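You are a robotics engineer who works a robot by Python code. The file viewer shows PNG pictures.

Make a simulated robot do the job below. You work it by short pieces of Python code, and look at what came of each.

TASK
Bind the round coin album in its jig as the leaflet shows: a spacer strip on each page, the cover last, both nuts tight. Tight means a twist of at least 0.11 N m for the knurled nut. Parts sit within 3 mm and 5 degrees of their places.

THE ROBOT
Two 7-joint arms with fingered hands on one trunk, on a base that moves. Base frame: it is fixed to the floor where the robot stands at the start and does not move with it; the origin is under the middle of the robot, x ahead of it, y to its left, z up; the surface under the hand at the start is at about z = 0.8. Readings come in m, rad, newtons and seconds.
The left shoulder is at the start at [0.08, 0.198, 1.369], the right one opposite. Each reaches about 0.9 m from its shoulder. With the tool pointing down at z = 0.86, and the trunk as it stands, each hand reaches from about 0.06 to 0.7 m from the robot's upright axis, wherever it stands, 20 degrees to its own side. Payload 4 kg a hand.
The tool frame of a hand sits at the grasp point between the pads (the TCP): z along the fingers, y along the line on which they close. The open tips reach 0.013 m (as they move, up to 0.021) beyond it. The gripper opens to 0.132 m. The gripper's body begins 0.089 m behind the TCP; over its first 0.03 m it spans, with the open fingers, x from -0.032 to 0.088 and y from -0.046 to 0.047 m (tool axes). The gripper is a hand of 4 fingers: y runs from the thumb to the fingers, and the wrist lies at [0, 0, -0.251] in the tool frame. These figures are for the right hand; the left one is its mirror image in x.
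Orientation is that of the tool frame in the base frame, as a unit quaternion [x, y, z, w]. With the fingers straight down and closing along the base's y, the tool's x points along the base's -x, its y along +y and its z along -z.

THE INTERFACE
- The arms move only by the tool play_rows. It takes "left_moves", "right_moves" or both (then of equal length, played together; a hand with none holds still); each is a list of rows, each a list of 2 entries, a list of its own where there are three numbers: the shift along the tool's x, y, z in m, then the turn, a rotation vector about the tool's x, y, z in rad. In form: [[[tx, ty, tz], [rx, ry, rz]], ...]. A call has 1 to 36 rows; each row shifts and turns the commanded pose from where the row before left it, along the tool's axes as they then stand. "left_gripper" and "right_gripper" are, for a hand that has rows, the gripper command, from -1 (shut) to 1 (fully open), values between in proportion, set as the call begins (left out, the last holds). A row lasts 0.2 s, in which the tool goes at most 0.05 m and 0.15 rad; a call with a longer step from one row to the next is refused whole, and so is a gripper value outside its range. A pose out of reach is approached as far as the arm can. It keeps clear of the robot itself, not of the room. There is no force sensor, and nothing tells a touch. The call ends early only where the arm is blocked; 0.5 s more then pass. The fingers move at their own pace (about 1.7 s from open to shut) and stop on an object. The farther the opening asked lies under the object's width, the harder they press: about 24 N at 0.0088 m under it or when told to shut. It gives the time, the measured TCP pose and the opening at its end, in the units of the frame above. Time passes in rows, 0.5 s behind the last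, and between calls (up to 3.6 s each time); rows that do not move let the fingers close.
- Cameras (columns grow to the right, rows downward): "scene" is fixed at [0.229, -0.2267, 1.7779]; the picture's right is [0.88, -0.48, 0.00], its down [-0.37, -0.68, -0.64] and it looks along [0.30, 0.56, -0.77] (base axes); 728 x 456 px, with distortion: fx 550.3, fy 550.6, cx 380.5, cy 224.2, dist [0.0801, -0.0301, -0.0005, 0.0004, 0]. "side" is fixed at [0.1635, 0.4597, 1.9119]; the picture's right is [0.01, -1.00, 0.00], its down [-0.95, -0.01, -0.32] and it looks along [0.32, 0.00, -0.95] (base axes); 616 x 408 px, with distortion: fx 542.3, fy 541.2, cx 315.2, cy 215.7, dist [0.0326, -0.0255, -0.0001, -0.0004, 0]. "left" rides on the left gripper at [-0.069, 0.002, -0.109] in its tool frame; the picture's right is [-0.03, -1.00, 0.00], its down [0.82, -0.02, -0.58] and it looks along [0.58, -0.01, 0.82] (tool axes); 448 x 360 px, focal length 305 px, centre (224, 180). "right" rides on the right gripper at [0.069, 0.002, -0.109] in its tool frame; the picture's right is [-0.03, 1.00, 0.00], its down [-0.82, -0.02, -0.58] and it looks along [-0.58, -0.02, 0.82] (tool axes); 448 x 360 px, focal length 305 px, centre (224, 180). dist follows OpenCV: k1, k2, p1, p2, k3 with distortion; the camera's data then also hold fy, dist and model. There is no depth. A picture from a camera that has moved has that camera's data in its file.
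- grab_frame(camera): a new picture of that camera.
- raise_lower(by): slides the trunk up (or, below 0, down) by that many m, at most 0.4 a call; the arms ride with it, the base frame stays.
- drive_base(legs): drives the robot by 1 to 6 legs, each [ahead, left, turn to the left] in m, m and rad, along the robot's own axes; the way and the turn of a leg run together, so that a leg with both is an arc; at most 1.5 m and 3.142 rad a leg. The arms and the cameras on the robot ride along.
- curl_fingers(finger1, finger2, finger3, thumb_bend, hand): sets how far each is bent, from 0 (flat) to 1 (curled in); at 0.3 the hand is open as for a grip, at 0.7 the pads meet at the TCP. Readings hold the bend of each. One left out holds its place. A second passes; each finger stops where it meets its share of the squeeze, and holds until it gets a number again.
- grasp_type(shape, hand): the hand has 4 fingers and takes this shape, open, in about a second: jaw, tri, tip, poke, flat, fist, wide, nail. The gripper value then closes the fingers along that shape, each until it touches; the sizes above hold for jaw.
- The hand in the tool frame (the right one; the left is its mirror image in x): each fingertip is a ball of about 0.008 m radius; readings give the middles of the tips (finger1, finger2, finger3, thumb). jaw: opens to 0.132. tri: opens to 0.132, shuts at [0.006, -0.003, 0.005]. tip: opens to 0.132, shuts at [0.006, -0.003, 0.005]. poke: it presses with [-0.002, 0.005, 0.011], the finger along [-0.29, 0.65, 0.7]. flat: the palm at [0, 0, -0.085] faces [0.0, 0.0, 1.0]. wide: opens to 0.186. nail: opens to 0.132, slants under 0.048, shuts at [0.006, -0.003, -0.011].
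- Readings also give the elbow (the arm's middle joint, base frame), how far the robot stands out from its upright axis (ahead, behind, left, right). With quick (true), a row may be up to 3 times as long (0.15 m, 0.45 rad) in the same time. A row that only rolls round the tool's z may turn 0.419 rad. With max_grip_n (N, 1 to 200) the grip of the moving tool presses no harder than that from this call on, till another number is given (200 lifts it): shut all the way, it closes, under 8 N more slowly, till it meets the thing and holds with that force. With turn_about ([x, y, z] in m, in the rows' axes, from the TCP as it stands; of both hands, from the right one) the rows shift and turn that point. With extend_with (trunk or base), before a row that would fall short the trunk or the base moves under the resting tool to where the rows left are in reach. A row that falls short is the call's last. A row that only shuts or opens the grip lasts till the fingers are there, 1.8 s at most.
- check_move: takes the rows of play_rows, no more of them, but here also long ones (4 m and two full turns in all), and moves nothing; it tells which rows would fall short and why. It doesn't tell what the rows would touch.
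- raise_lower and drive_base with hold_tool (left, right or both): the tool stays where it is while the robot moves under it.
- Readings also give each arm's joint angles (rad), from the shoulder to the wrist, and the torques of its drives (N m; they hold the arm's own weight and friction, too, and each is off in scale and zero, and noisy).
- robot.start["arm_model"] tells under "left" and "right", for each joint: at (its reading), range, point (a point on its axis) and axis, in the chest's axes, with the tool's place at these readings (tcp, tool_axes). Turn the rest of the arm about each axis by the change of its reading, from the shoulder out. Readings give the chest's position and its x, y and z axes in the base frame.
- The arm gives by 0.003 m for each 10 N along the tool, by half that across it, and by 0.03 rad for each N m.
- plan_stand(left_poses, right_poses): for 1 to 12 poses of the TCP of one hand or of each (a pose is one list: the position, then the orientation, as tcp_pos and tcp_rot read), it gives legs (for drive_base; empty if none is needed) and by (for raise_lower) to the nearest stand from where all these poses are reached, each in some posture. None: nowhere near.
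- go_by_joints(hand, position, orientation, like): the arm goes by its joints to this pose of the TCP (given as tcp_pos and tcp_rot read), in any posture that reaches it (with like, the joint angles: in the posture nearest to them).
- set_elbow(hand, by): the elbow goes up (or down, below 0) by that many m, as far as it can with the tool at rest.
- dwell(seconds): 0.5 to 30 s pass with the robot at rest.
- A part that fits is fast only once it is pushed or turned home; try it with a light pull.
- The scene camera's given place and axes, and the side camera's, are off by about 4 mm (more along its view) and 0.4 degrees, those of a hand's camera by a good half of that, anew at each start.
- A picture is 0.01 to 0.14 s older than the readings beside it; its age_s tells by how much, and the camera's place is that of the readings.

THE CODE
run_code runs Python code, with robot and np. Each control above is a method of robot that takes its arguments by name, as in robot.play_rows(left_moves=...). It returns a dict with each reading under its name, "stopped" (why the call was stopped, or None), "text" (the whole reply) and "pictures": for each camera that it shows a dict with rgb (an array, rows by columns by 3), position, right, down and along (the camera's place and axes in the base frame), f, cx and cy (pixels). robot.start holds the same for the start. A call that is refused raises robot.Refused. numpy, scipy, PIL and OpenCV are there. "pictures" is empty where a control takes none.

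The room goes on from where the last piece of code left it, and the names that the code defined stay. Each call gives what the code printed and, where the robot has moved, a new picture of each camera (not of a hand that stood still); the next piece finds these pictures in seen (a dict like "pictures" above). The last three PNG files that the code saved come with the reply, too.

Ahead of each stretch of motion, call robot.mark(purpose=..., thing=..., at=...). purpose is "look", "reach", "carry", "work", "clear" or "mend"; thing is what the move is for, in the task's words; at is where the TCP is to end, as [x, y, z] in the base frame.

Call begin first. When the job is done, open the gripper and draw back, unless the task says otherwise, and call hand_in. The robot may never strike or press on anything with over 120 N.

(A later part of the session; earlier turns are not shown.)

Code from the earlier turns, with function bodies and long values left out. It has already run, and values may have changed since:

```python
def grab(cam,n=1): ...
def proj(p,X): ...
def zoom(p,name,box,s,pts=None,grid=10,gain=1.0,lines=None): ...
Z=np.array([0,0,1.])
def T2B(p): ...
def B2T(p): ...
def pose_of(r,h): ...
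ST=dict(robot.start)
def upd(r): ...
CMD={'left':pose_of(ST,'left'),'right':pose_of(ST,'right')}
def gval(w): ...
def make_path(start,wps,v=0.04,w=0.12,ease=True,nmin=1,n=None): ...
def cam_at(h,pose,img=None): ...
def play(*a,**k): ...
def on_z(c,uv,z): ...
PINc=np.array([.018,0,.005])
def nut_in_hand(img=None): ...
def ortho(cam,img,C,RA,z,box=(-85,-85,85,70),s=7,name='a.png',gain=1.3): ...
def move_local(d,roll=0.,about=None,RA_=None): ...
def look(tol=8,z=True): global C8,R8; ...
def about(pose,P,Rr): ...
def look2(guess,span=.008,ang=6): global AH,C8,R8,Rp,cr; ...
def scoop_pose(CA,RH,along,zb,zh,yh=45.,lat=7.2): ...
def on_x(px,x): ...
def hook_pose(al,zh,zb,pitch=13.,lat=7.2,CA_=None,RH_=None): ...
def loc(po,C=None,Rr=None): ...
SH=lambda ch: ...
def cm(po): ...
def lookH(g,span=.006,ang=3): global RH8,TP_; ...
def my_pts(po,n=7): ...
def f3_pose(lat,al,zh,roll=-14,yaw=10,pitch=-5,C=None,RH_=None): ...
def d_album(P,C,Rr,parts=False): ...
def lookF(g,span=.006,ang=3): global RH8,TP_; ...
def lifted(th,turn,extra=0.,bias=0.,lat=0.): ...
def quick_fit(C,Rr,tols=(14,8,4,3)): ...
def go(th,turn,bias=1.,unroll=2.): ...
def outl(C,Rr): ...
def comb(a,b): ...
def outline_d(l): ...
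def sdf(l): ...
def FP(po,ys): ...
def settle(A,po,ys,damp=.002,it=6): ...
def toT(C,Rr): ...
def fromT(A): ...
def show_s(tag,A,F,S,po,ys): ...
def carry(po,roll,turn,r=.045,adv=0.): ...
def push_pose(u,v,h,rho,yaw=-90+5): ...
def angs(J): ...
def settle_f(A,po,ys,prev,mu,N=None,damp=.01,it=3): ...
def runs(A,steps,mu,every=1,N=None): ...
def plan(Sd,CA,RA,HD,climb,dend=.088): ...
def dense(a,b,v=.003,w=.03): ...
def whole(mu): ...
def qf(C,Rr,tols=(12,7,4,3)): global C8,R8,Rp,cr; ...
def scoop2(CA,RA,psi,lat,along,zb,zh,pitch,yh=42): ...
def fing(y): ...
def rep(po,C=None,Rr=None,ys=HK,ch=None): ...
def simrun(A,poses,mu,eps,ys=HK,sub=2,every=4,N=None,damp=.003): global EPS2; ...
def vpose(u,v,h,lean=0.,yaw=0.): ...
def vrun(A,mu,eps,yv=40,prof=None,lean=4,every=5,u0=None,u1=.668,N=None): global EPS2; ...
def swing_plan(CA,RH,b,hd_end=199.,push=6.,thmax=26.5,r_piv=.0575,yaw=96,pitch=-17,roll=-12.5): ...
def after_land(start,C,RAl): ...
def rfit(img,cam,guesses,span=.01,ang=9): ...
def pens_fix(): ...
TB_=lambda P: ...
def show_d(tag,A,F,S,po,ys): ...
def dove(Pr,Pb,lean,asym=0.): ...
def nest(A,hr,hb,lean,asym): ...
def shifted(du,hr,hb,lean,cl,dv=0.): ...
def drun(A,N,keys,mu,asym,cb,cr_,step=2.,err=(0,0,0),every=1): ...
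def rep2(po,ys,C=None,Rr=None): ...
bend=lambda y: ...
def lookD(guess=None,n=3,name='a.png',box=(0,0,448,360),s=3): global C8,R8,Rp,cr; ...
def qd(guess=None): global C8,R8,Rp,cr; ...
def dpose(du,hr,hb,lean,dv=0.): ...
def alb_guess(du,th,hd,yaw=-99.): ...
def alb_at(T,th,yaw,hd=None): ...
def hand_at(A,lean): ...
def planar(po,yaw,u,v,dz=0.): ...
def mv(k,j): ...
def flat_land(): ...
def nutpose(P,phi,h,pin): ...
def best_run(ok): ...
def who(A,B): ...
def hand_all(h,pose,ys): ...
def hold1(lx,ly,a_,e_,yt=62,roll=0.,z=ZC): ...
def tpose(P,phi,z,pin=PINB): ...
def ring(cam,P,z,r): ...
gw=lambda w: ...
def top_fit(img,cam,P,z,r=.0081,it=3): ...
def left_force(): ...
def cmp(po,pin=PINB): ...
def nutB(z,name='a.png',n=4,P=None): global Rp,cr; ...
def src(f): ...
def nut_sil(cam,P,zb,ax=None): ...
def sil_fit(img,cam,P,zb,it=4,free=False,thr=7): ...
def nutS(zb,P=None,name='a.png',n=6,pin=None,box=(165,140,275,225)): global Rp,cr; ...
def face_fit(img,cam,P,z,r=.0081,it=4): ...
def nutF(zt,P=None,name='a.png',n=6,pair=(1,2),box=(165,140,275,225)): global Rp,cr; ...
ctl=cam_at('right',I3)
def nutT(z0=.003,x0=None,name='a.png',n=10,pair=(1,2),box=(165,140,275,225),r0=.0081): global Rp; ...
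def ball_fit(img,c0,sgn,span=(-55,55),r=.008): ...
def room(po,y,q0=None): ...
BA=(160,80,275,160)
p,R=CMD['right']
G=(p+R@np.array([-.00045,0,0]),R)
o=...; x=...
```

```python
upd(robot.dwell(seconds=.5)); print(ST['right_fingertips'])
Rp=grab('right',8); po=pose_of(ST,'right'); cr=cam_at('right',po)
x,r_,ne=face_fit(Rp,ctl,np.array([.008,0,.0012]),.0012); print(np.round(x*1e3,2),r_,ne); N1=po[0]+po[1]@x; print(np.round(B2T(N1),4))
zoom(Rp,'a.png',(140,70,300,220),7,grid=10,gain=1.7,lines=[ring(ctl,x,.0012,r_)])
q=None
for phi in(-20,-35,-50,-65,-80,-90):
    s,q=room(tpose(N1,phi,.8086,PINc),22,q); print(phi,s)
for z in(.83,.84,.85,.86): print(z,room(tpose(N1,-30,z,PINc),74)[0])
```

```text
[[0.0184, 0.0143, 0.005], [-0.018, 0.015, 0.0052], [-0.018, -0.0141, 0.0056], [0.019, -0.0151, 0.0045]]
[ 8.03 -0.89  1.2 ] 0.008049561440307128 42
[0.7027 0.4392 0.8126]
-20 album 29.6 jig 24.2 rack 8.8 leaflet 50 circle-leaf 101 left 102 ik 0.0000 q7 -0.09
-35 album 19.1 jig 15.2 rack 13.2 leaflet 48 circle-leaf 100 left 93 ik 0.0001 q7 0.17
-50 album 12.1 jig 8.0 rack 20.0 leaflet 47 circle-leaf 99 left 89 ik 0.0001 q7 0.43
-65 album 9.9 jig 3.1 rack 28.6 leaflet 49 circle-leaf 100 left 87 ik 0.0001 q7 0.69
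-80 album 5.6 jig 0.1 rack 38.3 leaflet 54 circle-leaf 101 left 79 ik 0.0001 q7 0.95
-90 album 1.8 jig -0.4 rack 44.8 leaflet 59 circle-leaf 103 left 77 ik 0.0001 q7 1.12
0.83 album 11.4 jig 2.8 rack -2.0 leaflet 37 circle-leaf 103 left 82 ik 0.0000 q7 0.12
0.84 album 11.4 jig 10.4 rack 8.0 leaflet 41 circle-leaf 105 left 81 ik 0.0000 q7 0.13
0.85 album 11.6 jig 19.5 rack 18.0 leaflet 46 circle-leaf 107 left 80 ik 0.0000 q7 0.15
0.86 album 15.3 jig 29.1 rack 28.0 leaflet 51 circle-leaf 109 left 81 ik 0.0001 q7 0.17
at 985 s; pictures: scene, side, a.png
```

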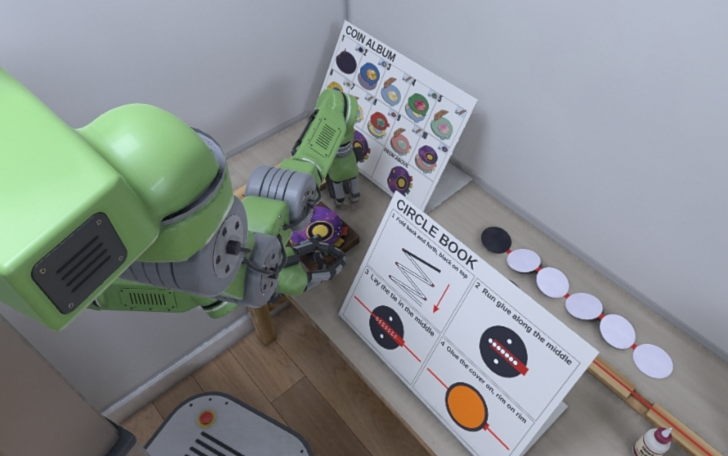

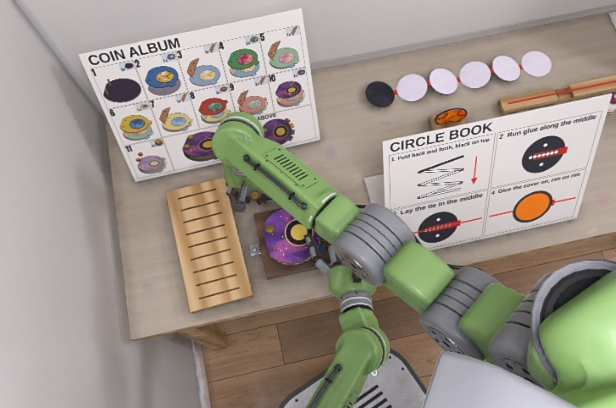

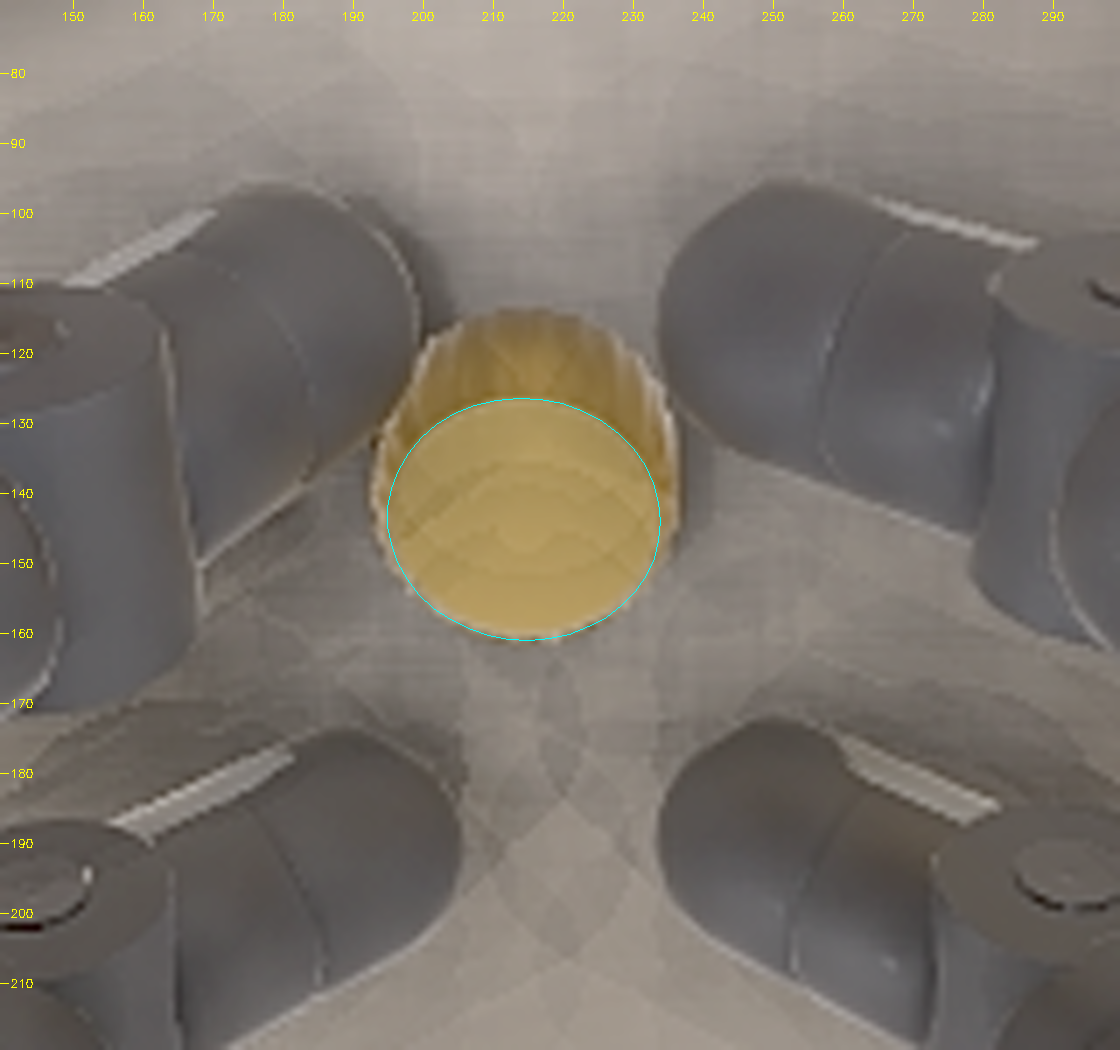

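```python
p,R=CMD['right']; off=T2B([.003,-.0008,0]); dR=np.eye(3)
HN=cm(tpose(N1,-32,.846,PINc))
pr=[(p+Z*.005,R),(p+Z*.014,R)]; pr+=make_path(pr[-1],[HN],v=.014,w=.1)
robot.mark(purpose='mend',thing='second knurled nut',at=tpose(N1,-32,.8088,PINc)[0].tolist())
play(right=pr,rg=gw(.028),max_grip_n=20)
upd(robot.grasp_type(shape='jaw',hand='right')); print(ST['right_shape'],ST['right_fingertips'])
Rp=grab('right',6); po=pose_of(ST,'right'); cr=cam_at('right',po); x,r_,ne=face_fit(Rp,cr,N1,.8124); print(np.round(B2T(x),4),r_,ne)
if ne>30 and np.linalg.norm((x-N1)[:2])<.003: N1=x
G=cmp(tpose(N1,-32,.8092,PINc),PINc); print(np.round(B2T(G[0]),4))
pr=[CMD['right']]+make_path(CMD['right'],[(G[0]+Z*.011,G[1]),G],v=.011)
play(right=pr[:1],rg=gval(.028)); play(right=pr[1:]); print(ST['right_joint torques'],pose_of(ST,'right')[0][2])
x,o,os_=nutT(z0=.0015,pair=(0,3),box=BA)
```

```text
right n 6 err mm [-3.7 -0.   0.6] mrad [-5. -7. -1.] w 0.0294 q [-0.232, 0.405, 0.806, 0.38, 0.62, -1.932, 0.19] t 986.4
jaw [[0.0185, 0.0732, 0.0066], [-0.0177, 0.0719, 0.0051], [-0.0183, -0.0732, 0.0064], [0.019, -0.0733, 0.0056]]
[0.7032 0.4383 0.8124] 0.007998630484014394 46
[0.7217 0.4293 0.8137]
right n 1 err mm [-3.4 -0.5  0.5] mrad [-5. -7. -1.] w 0.0262 q [-0.23, 0.405, 0.805, 0.38, 0.62, -1.932, 0.188] t 990.4
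right n 5 err mm [-2.6  0.2  0.1] mrad [-1. -8. -2.] w 0.0276 q [-0.225, 0.445, 0.684, 0.375, 0.571, -1.81, 0.124] t 991.8
[0.02, 21.44, 13.91, 9.89, 0.05, -0.17, 0.03] 0.8138
n 43 r 8.09 at z0: x,y [0.37 0.44] | by size: x,y [0.31 0.44] top z 1.6 tips [[18.9, 21.9, 5.3], [19.3, -21.6, 5.1]] px [217.1 120.7]
at 993 s; pictures: scene, right, side, a.png
```

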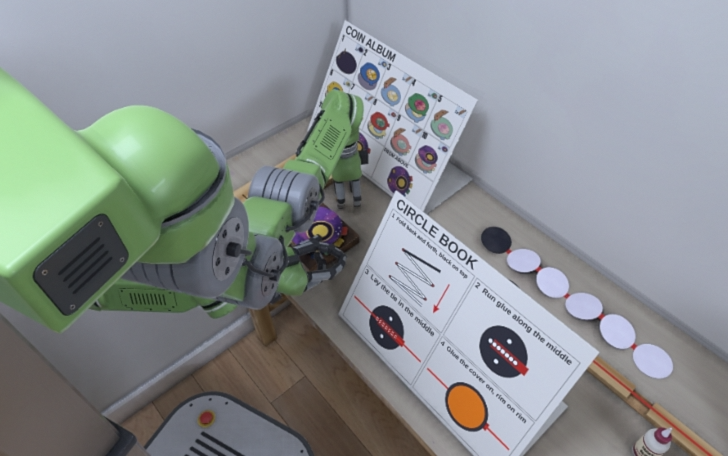

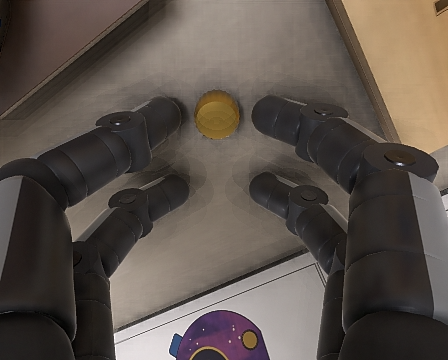

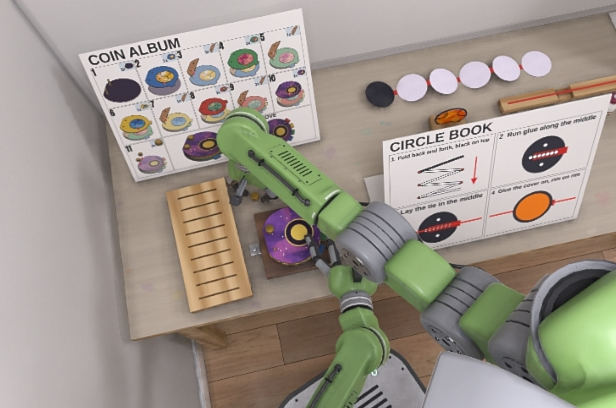

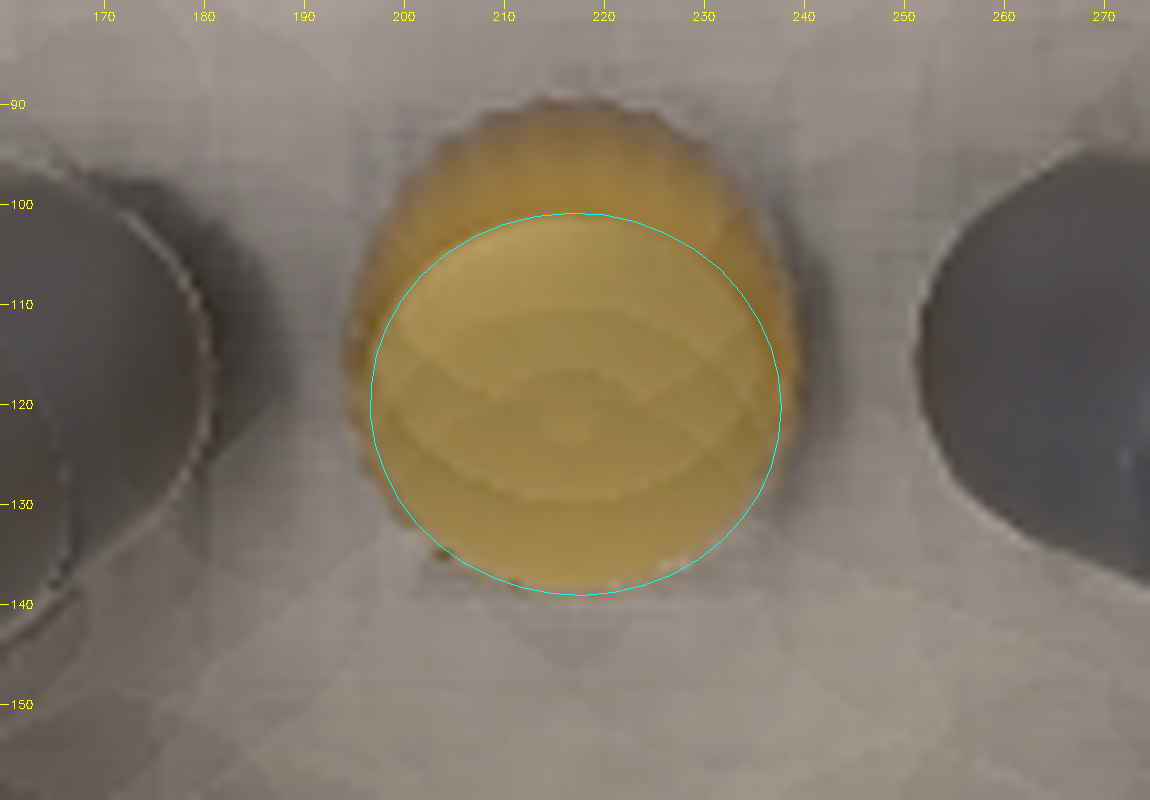

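```python
robot.mark(purpose='reach',thing='second knurled nut',at=CMD['right'][0].tolist())
play(right=[CMD['right']]*4,rg=-1,max_grip_n=10); print(ST['right_fingertips'],ST['right_bend'],ST['right_joint torques'])
fr=[grab('right',1) for i in range(4)]
print([round(nut_in_hand(f),1) for f in fr])
Rp=fr[-1]; zoom(Rp,'a.png',(140,70,300,220),7,grid=10,gain=1.7)
```

```text
right n 4 err mm [-0.4  1.9  9.8] mrad [ 11. -11.  -4.] w 0.0 q [-0.222, 0.454, 0.691, 0.374, 0.585, -1.82, 0.124] t 994.4
[[0.0186, 0.0079, 0.0053], [-0.0177, 0.0052, 0.0046], [-0.0171, -0.0065, 0.0045], [0.0187, -0.0056, 0.0031]] [0.7, 0.71, 0.71, 0.72] [0.93, 9.81, 5.07, 1.92, -0.41, -0.2, -0.01]
[127.4, 151.9, 152.0, 149.3]
at 995 s; pictures: scene, right, side, a.png
```

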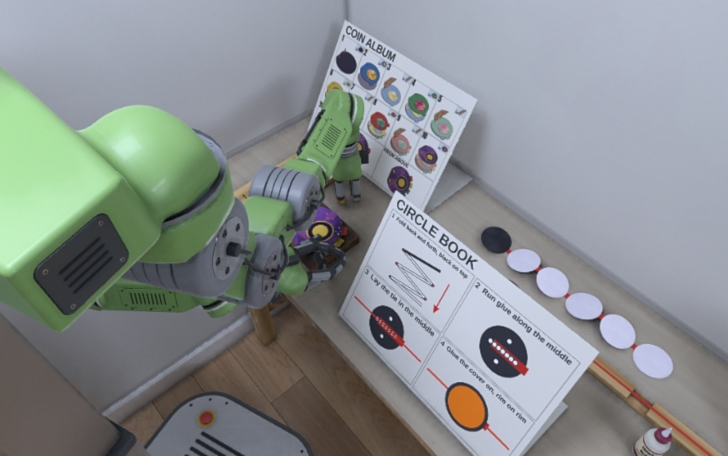

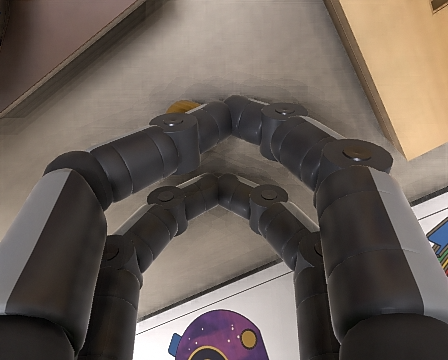

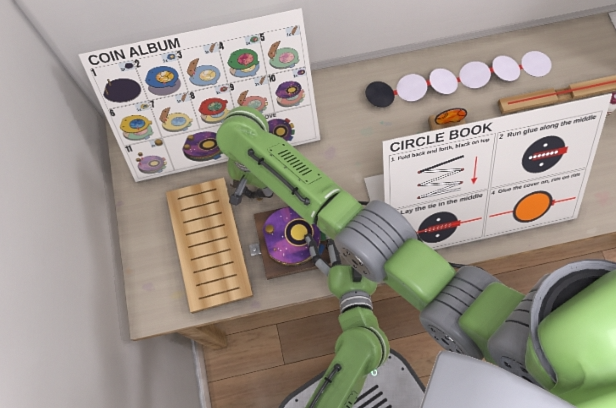

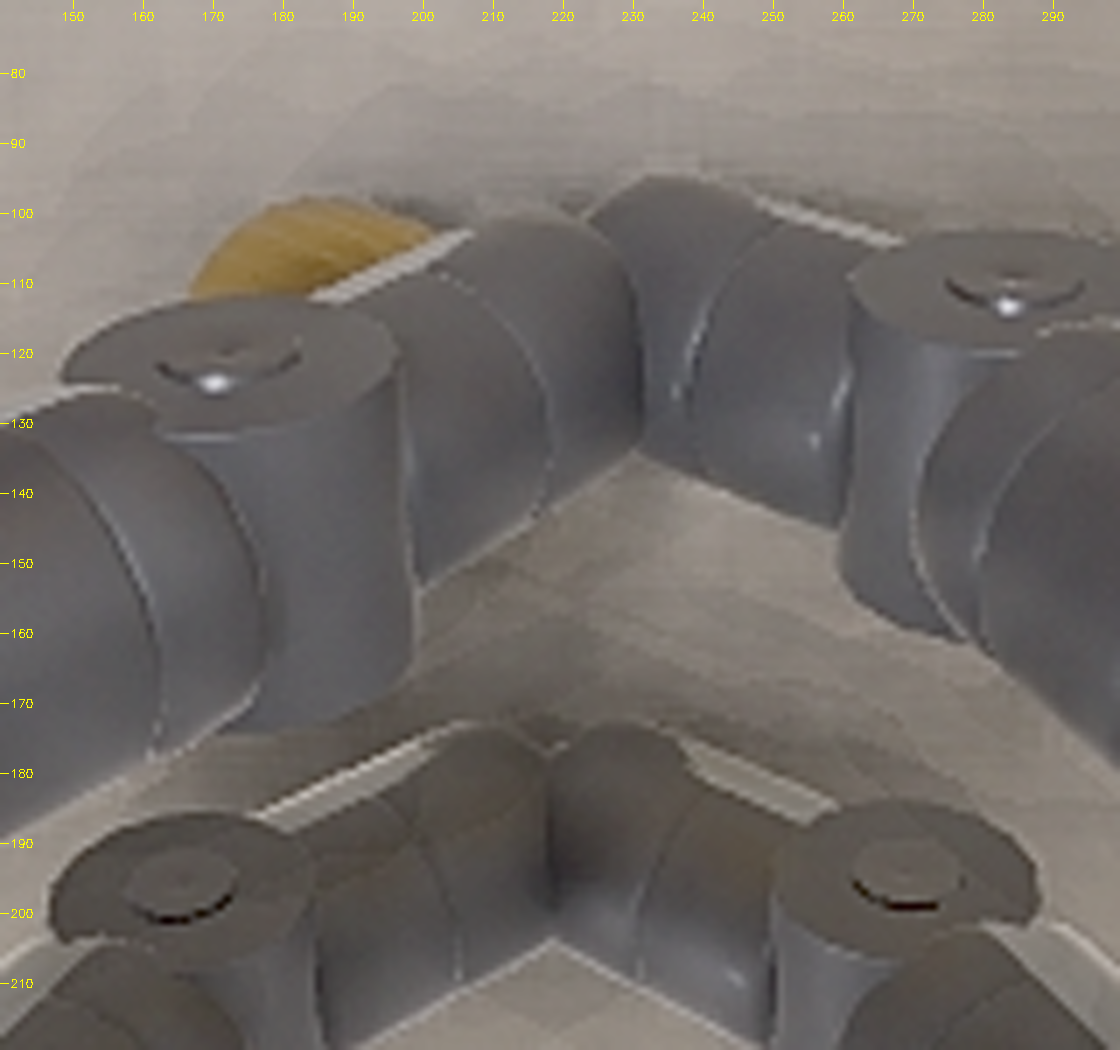

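```python
Rq0=grab('right',3); zoom(Rq0,'b.png',(100,50,300,220),6,grid=10,gain=1.7)
p,R=CMD['right']
robot.mark(purpose='mend',thing='second knurled nut',at=(p+Z*.03).tolist())
play(right=[(p+Z*z,R) for z in(.006,.012,.021,.03)]); print(ST['right_fingertips'],ST['right_joint torques'])
Rp=grab('right',6); zoom(Rp,'a.png',(60,20,330,220),4,grid=10,gain=1.5)
```

```text
right n 4 err mm [-3.3 -0.   0.7] mrad [  2. -10.  -2.] w 0.0 q [-0.227, 0.407, 0.789, 0.375, 0.614, -1.902, 0.171] t 1000.1
[[0.0175, 0.0012, 0.0033], [-0.0184, 0.0008, 0.0034], [-0.0183, -0.0079, 0.0051], [0.0175, -0.0067, 0.0058]] [0.17, 21.45, 13.8, 9.22, -0.14, 0.05, 0.13]
at 1001 s; pictures: scene, right, side, b.png, a.png
```

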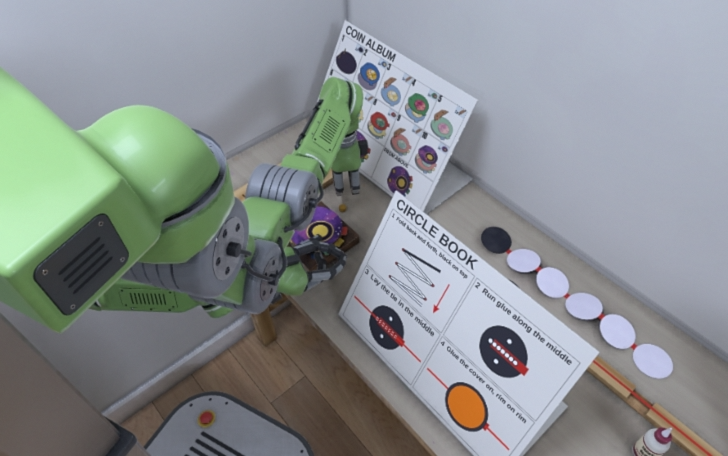

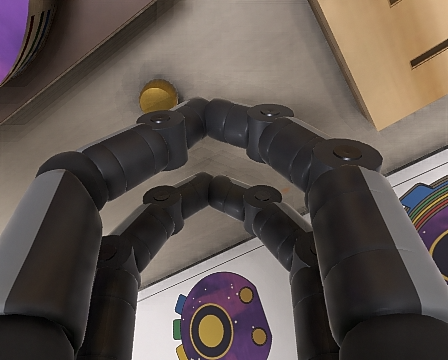

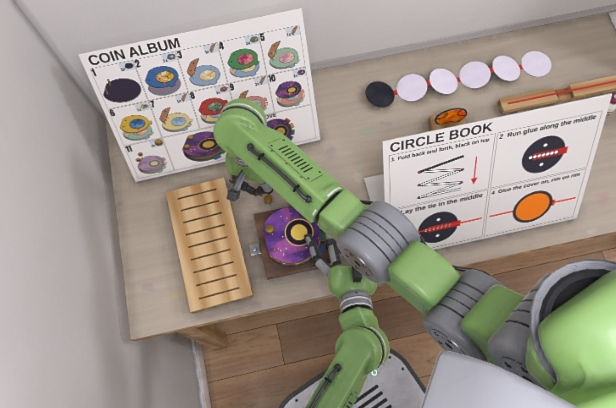

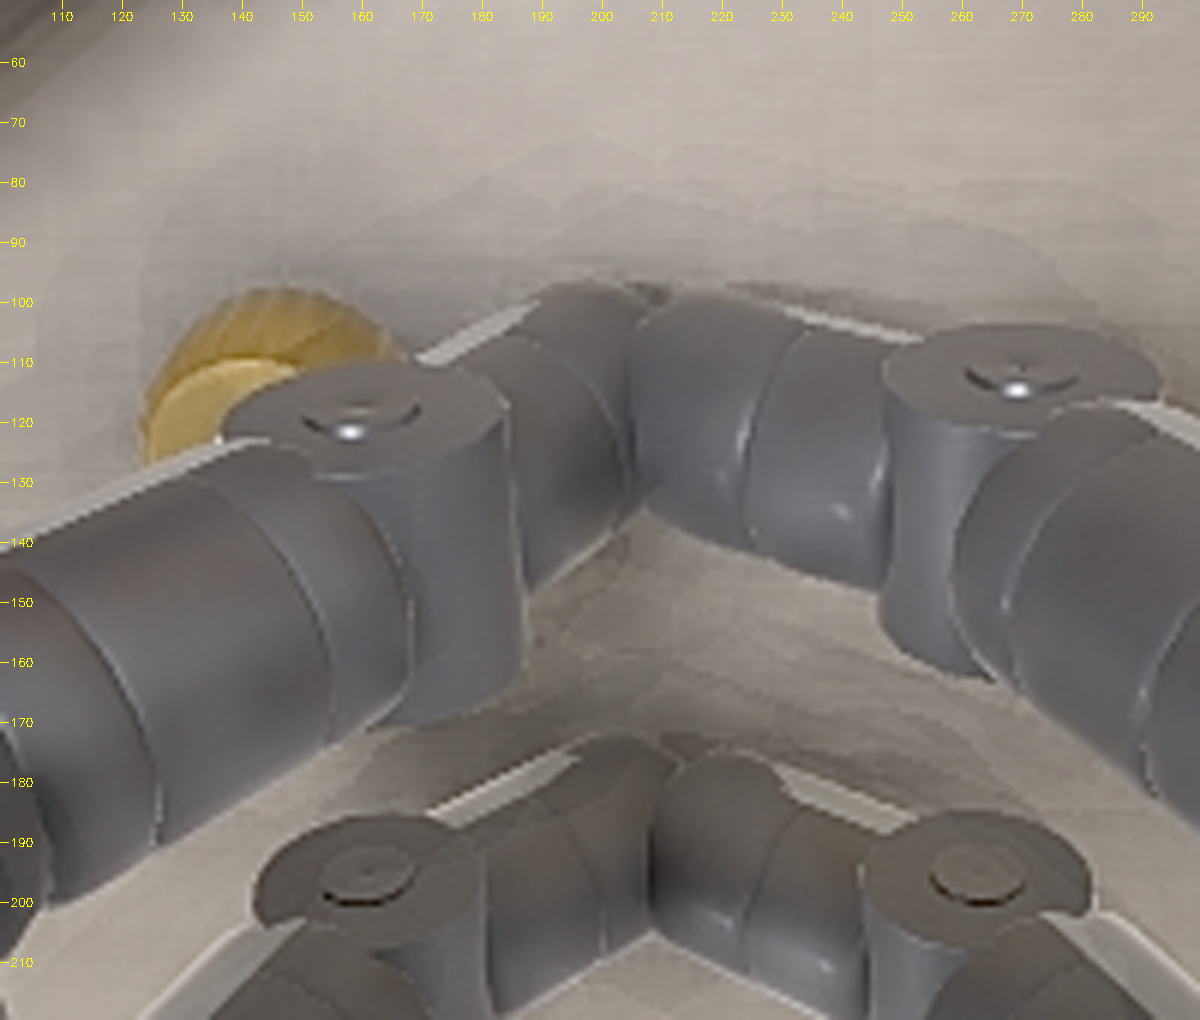

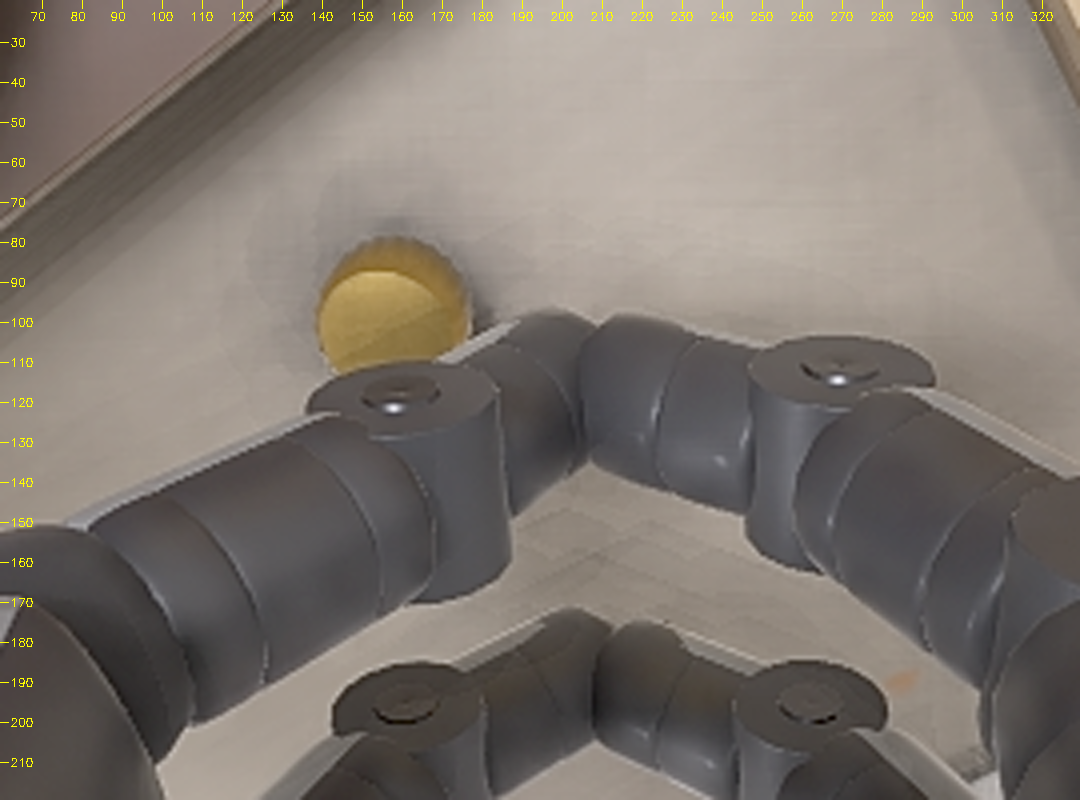

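```python
po=pose_of(ST,'right'); cr=cam_at('right',po); x,r_,ne=face_fit(Rp,cr,on_z(cr,(154.8,103),.8124),.8124); print(np.round(B2T(x),4),r_,ne); N1=x
HN=cm(tpose(N1,0,.852,PINc)); print(room(HN,74)[0]); print(room(tpose(N1,0,.808,PINc),30)[0])
pr=make_path(CMD['right'],[HN],v=.014,w=.13)
robot.mark(purpose='mend',thing='second knurled nut',at=tpose(N1,0,.8088,PINc)[0].tolist())
play(right=pr,rg=gval(.05),max_grip_n=20)
r=upd(robot.grasp_type(shape='nail',hand='right')); print(ST['right_shape'],ST['right_fingertips'],ST['right_bend'],ST['right_grip_width'])
RN0=grab('right',4)
play(right=[CMD['right']],rg=gval(.028)); print(ST['right_fingertips'],ST['right_bend'],ST['right_grip_width'])
Rp=grab('right',8); zoom(Rp,'a.png',(60,20,380,260),3.5,grid=20,gain=1.5); Lp=grab('left',8); zoom(Lp,'b.png',(224,0,448,200),4,grid=20,gain=2)
```

```text
[0.6909 0.4118 0.8124] 0.00822772686143907 33
album 46.7 jig 38.6 rack 21.1 leaflet 81 circle-leaf 98 left 100 ik 0.0001 q7 -0.35
album 36.3 jig 25.3 rack 26.9 leaflet 64 circle-leaf 91 left 89 ik 0.0000 q7 -0.42
right n 6 err mm [-3.6 -0.4  2.1] mrad [  1. -12.   4.] w 0.0497 q [-0.213, 0.283, 0.881, 0.494, 0.665, -2.021, -0.346] t 1002.6
nail [[0.0188, 0.073, 0.0065], [-0.0172, 0.0738, 0.0061], [-0.0178, -0.0736, 0.0049], [0.0184, -0.0724, 0.0061]] [0.31, 0.3, 0.3, 0.32] 0.1268
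right n 1 err mm [-4.1  0.8  1.3] mrad [ -2. -14.   2.] w 0.0297 q [-0.213, 0.281, 0.883, 0.494, 0.663, -2.021, -0.346] t 1006.3
[[0.0177, 0.022, -0.0107], [-0.0178, 0.0216, -0.0108], [-0.0179, -0.0219, -0.0107], [0.0182, -0.024, -0.0114]] [0.67, 0.67, 0.67, 0.51] 0.0297
at 1008 s; pictures: scene, right, side, a.png, b.png
```

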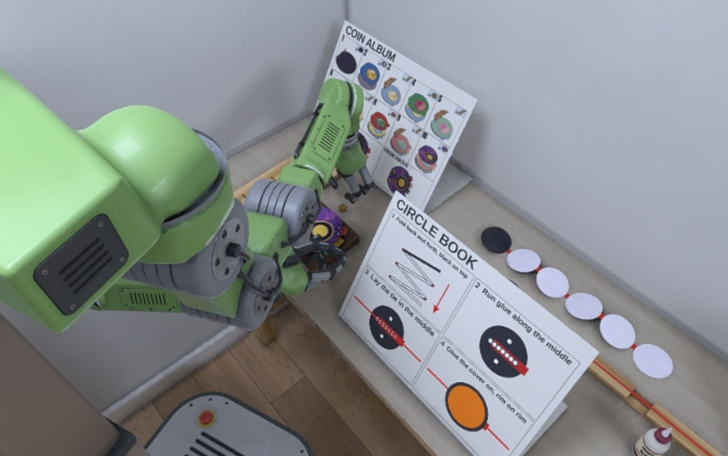

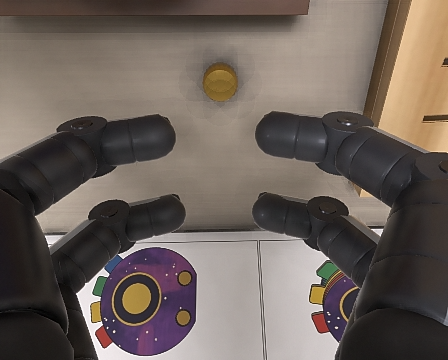

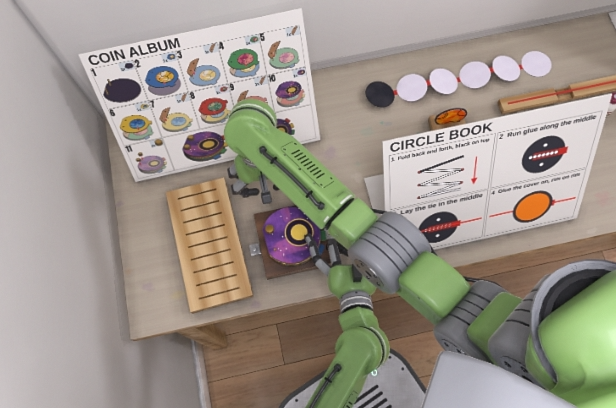

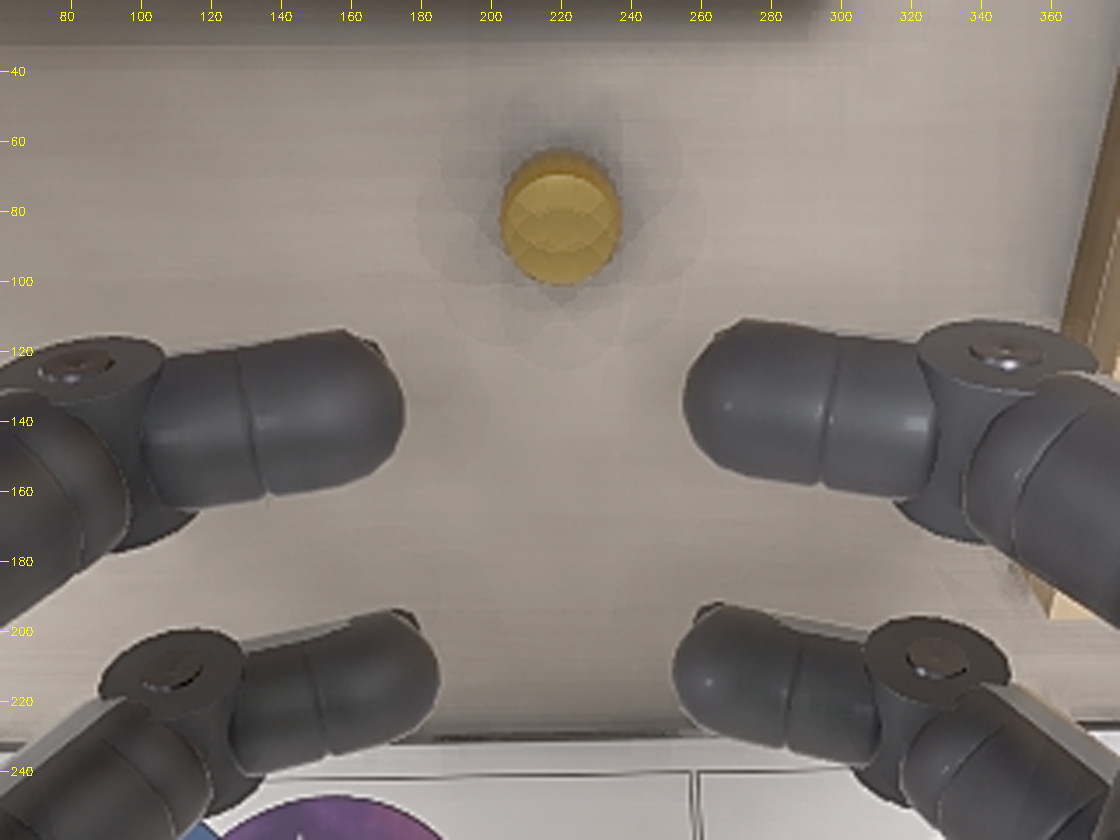

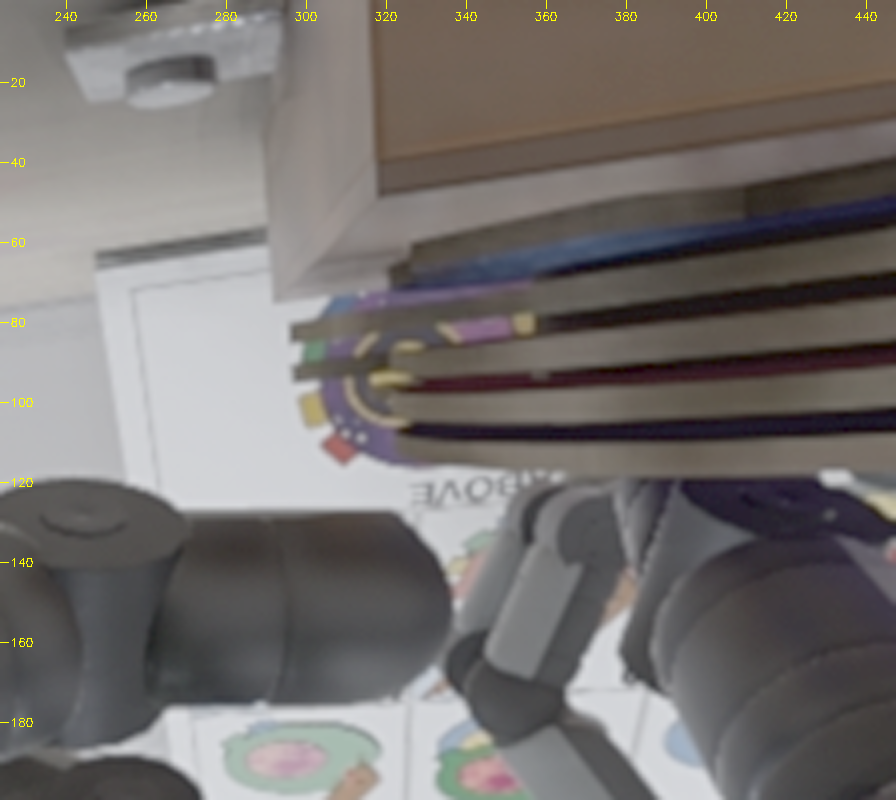

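```python
for c0,sg in(([.018,.022,-.011],1),([.018,-.023,-.011],-1),([-.018,.022,-.011],1),([-.018,-.022,-.011],-1)):
    c,r,ne,ol=ball_fit(Rp,c0,sg); print(np.round(c*1e3,2),'r %.2f'%(r*1e3),ne)
po=pose_of(ST,'right'); cr=cam_at('right',po); x,r_,ne=face_fit(Rp,cr,on_z(cr,(220,85),.8112),.8112); print(np.round(B2T(x),4),r_,ne); N1=x
PINN=np.array([.0183,-.0005,-.011])
G=cmp(tpose(N1,0,.8105,PINN),PINN); G=(G[0]+Z*.0008,G[1]); print(np.round(B2T(G[0]),4))
pr=make_path(CMD['right'],[(G[0]+Z*.014,G[1]),G],v=.014)
robot.mark(purpose='reach',thing='second knurled nut',at=G[0].tolist())
play(right=pr); print(ST['right_joint torques'],pose_of(ST,'right')[0][2],ST['right_fingertips'])
BN=(150,95,285,185)
x,o,os_=nutT(z0=-.012,x0=np.array([.018,0,-.012]),pair=(0,3),box=BN,r0=.0082)
```

```text
[ 18.39  22.08 -11.  ] r 7.68 25
[ 18.46 -22.8  -11.  ] r 8.36 25
[-18.19  22.36 -11.  ] r 7.85 25
[-18.28 -22.27 -11.  ] r 7.93 25
[0.6908 0.4126 0.8112] 0.008132030456074968 46
[0.7132 0.4123 0.799 ]
right n 6 err mm [-1.8  0.5  1.9] mrad [-7. -7. -3.] w 0.0292 q [-0.209, 0.382, 0.675, 0.45, 0.576, -1.833, -0.436] t 1009.8
[0.29, 20.2, 14.21, 10.19, -0.1, -0.1, 0.07] 0.8009 [[0.0177, 0.022, -0.0107], [-0.0178, 0.0216, -0.0108], [-0.0179, -0.0219, -0.0107], [0.0182, -0.0213, -0.0116]]
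n 35 r 9.05 at z0: x,y [ 2.77 -0.51] | by size: x,y [ 7.26 -0.05] top z -21.3 tips [[17.7, 22.0, -10.7], [18.2, -21.3, -11.6]] px [213.9 130.3]
at 1011 s; pictures: scene, right, side, a.png
```

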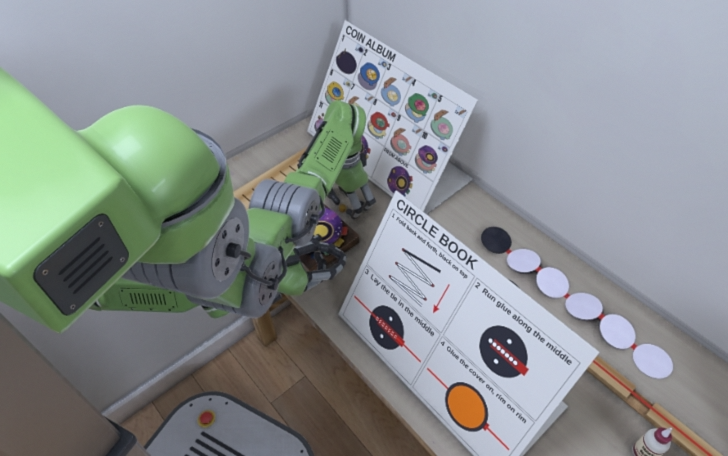

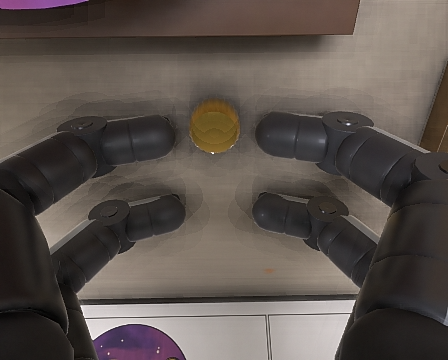

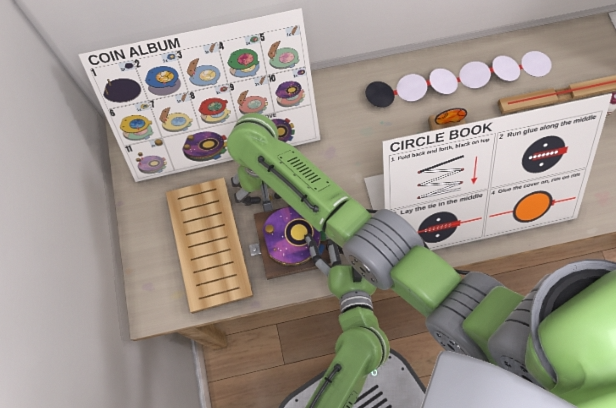

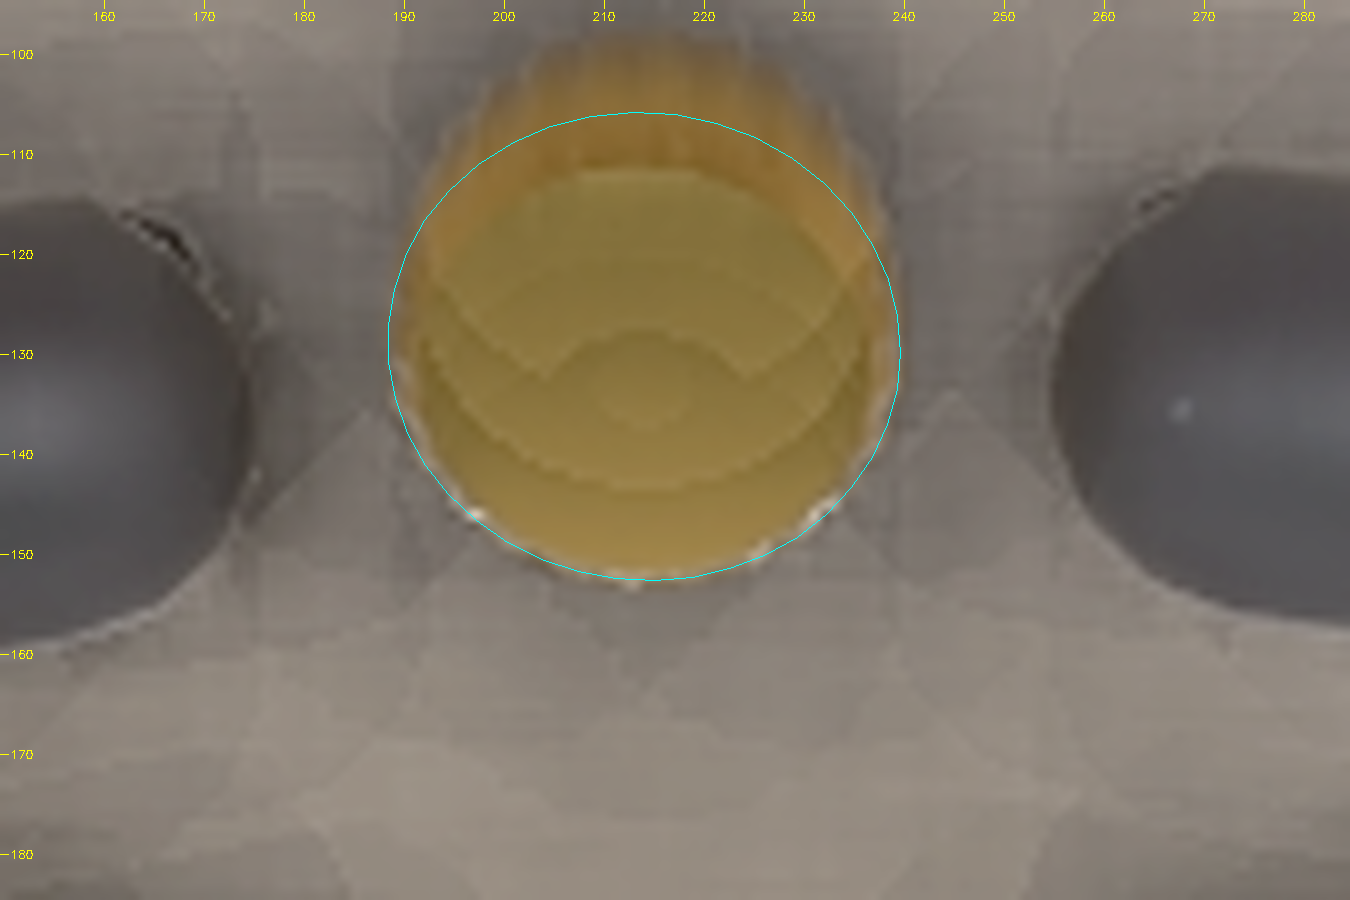

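```python
def t_on(px,z): return on_z(ctl,px,z)
x,r_,ne=face_fit(Rp,ctl,t_on((214.2,132),-.011),-.011,r=.0082); print(np.round(x*1e3,2),r_,ne)
p,R=CMD['right']; d=R@np.r_[x[0]-.0184,x[1]+.0002,0]; print(d)
G=(p+d-Z*.0032,R)
play(right=[(p+d*.7-Z*.0005,R),(p+d-Z*.0018,R),G]); print(ST['right_joint torques'],pose_of(ST,'right')[0][2],CMD['right'][0][2],ST['right_fingertips'])
x,o,os_=nutT(z0=-.0135,x0=np.array([.0184,0,-.0135]),pair=(0,3),box=BN,r0=.00815)
```

```text
[ 19.33  -0.36 -11.  ] 0.008502909566027676 34
[-0.0009 -0.0004  0.    ]
right n 3 err mm [-3.2  0.1  0.8] mrad [-5. -9. -3.] w 0.0292 q [-0.209, 0.379, 0.674, 0.454, 0.571, -1.824, -0.44] t 1015.2
[0.36, 19.82, 13.72, 8.87, -0.11, 0.0, 0.12] 0.7966 0.7958147564784478 [[0.0177, 0.022, -0.0107], [-0.0178, 0.0216, -0.0108], [-0.0179, -0.0219, -0.0107], [0.0182, -0.0213, -0.0116]]
n 36 r 8.28 at z0: x,y [-0.02 -0.26] | by size: x,y [ 0.78 -0.19] top z -15.0 tips [[17.7, 22.0, -10.7], [18.2, -21.3, -11.6]] px [214.8 139.3]
at 1016 s; pictures: scene, side, a.png
```

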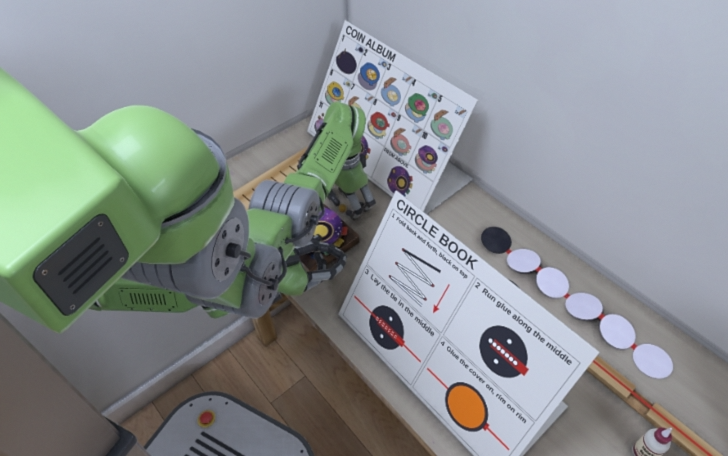

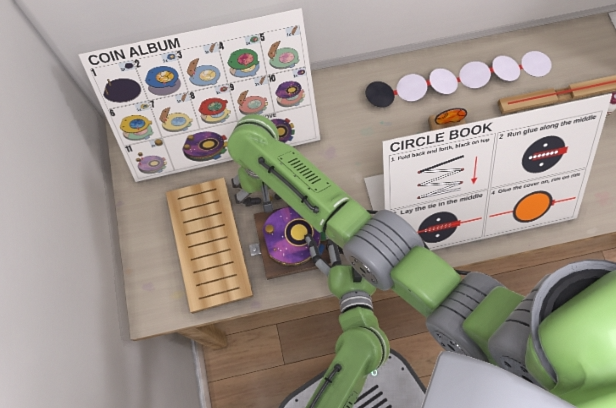

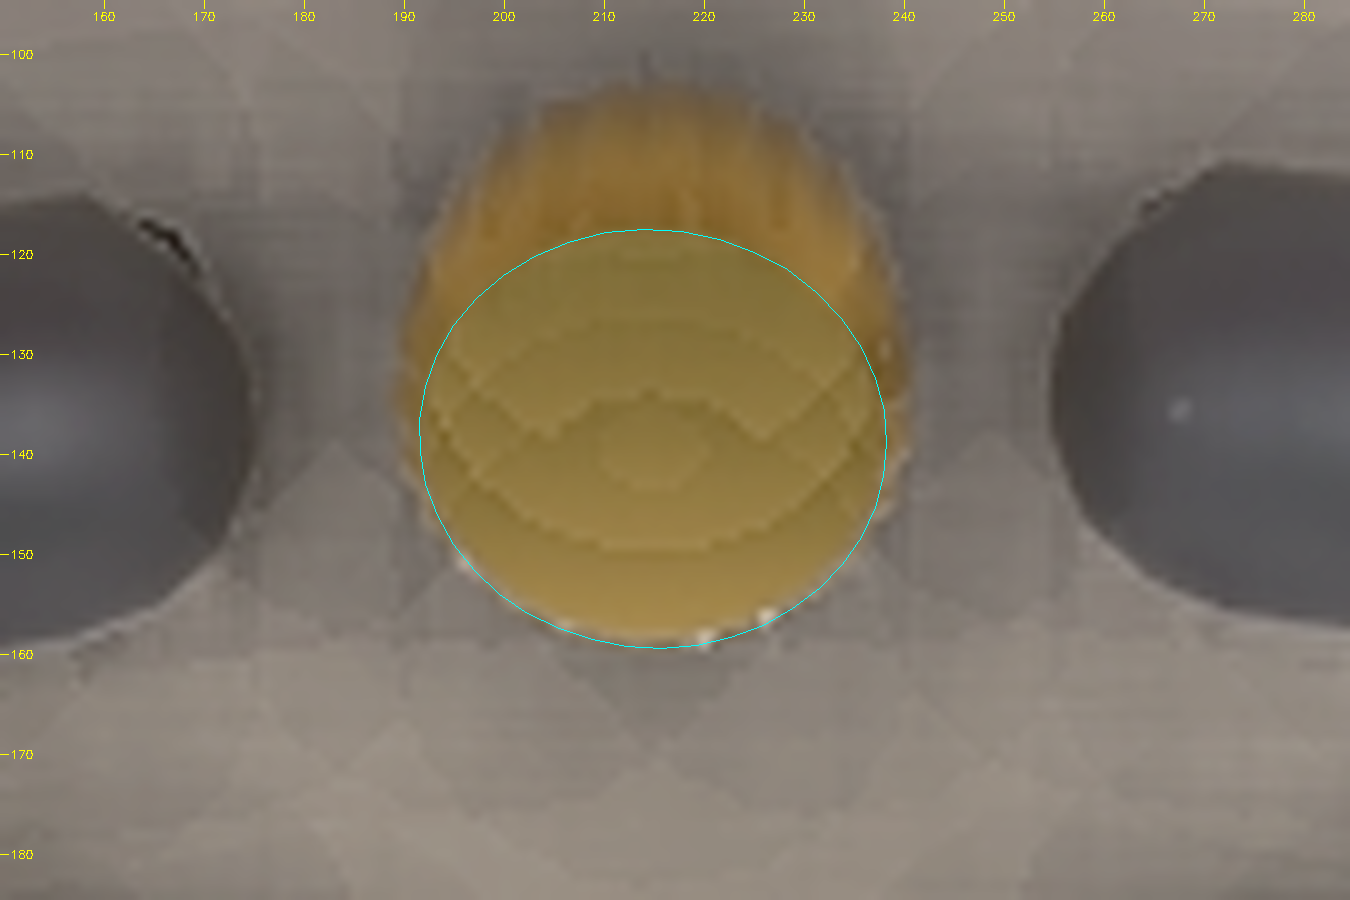

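```python
p,R=CMD['right']; d=R@np.array([.0005,-.0001,0])
G=(p+d-Z*.0026,R)
play(right=[(p+d,R),G]); print(ST['right_joint torques'],pose_of(ST,'right')[0][2],CMD['right'][0][2],ST['right_fingertips'])
x,o,os_=nutT(z0=-.0148,x0=np.array([.0184,0,-.0148]),pair=(0,3),box=BN,r0=.00815)
for c0,sg in(([.018,.022,-.011],1),([.018,-.023,-.011],-1)):
    c,r,ne,ol=ball_fit(Rp,c0,sg); print(np.round(c*1e3,2),'r %.2f'%(r*1e3),ne,np.round(proj(ctl,c[None])[0],1))
```

```text
right n 2 err mm [-2.8  0.4  3.2] mrad [ -4. -14.  -3.] w 0.0283 q [-0.211, 0.375, 0.672, 0.456, 0.569, -1.819, -0.44] t 1020.5
[-0.57, 17.07, 10.34, 6.39, 0.03, -0.02, -0.01] 0.7964 0.7932215387514815 [[0.0177, 0.022, -0.0107], [-0.0178, 0.0216, -0.0108], [-0.0179, -0.0219, -0.0107], [0.0182, -0.0213, -0.0116]]
n 33 r 8.17 at z0: x,y [ 0.4  -0.47] | by size: x,y [ 0.53 -0.46] top z -15.1 tips [[17.7, 22.0, -10.7], [18.2, -21.3, -11.6]] px [214.1 140. ]
[ 18.23  21.54 -11.  ] r 7.42 25 [274.6 134.3]
[ 18.41 -22.49 -11.  ] r 8.19 25 [152.6 136.2]
at 1022 s; pictures: scene, side, a.png
```

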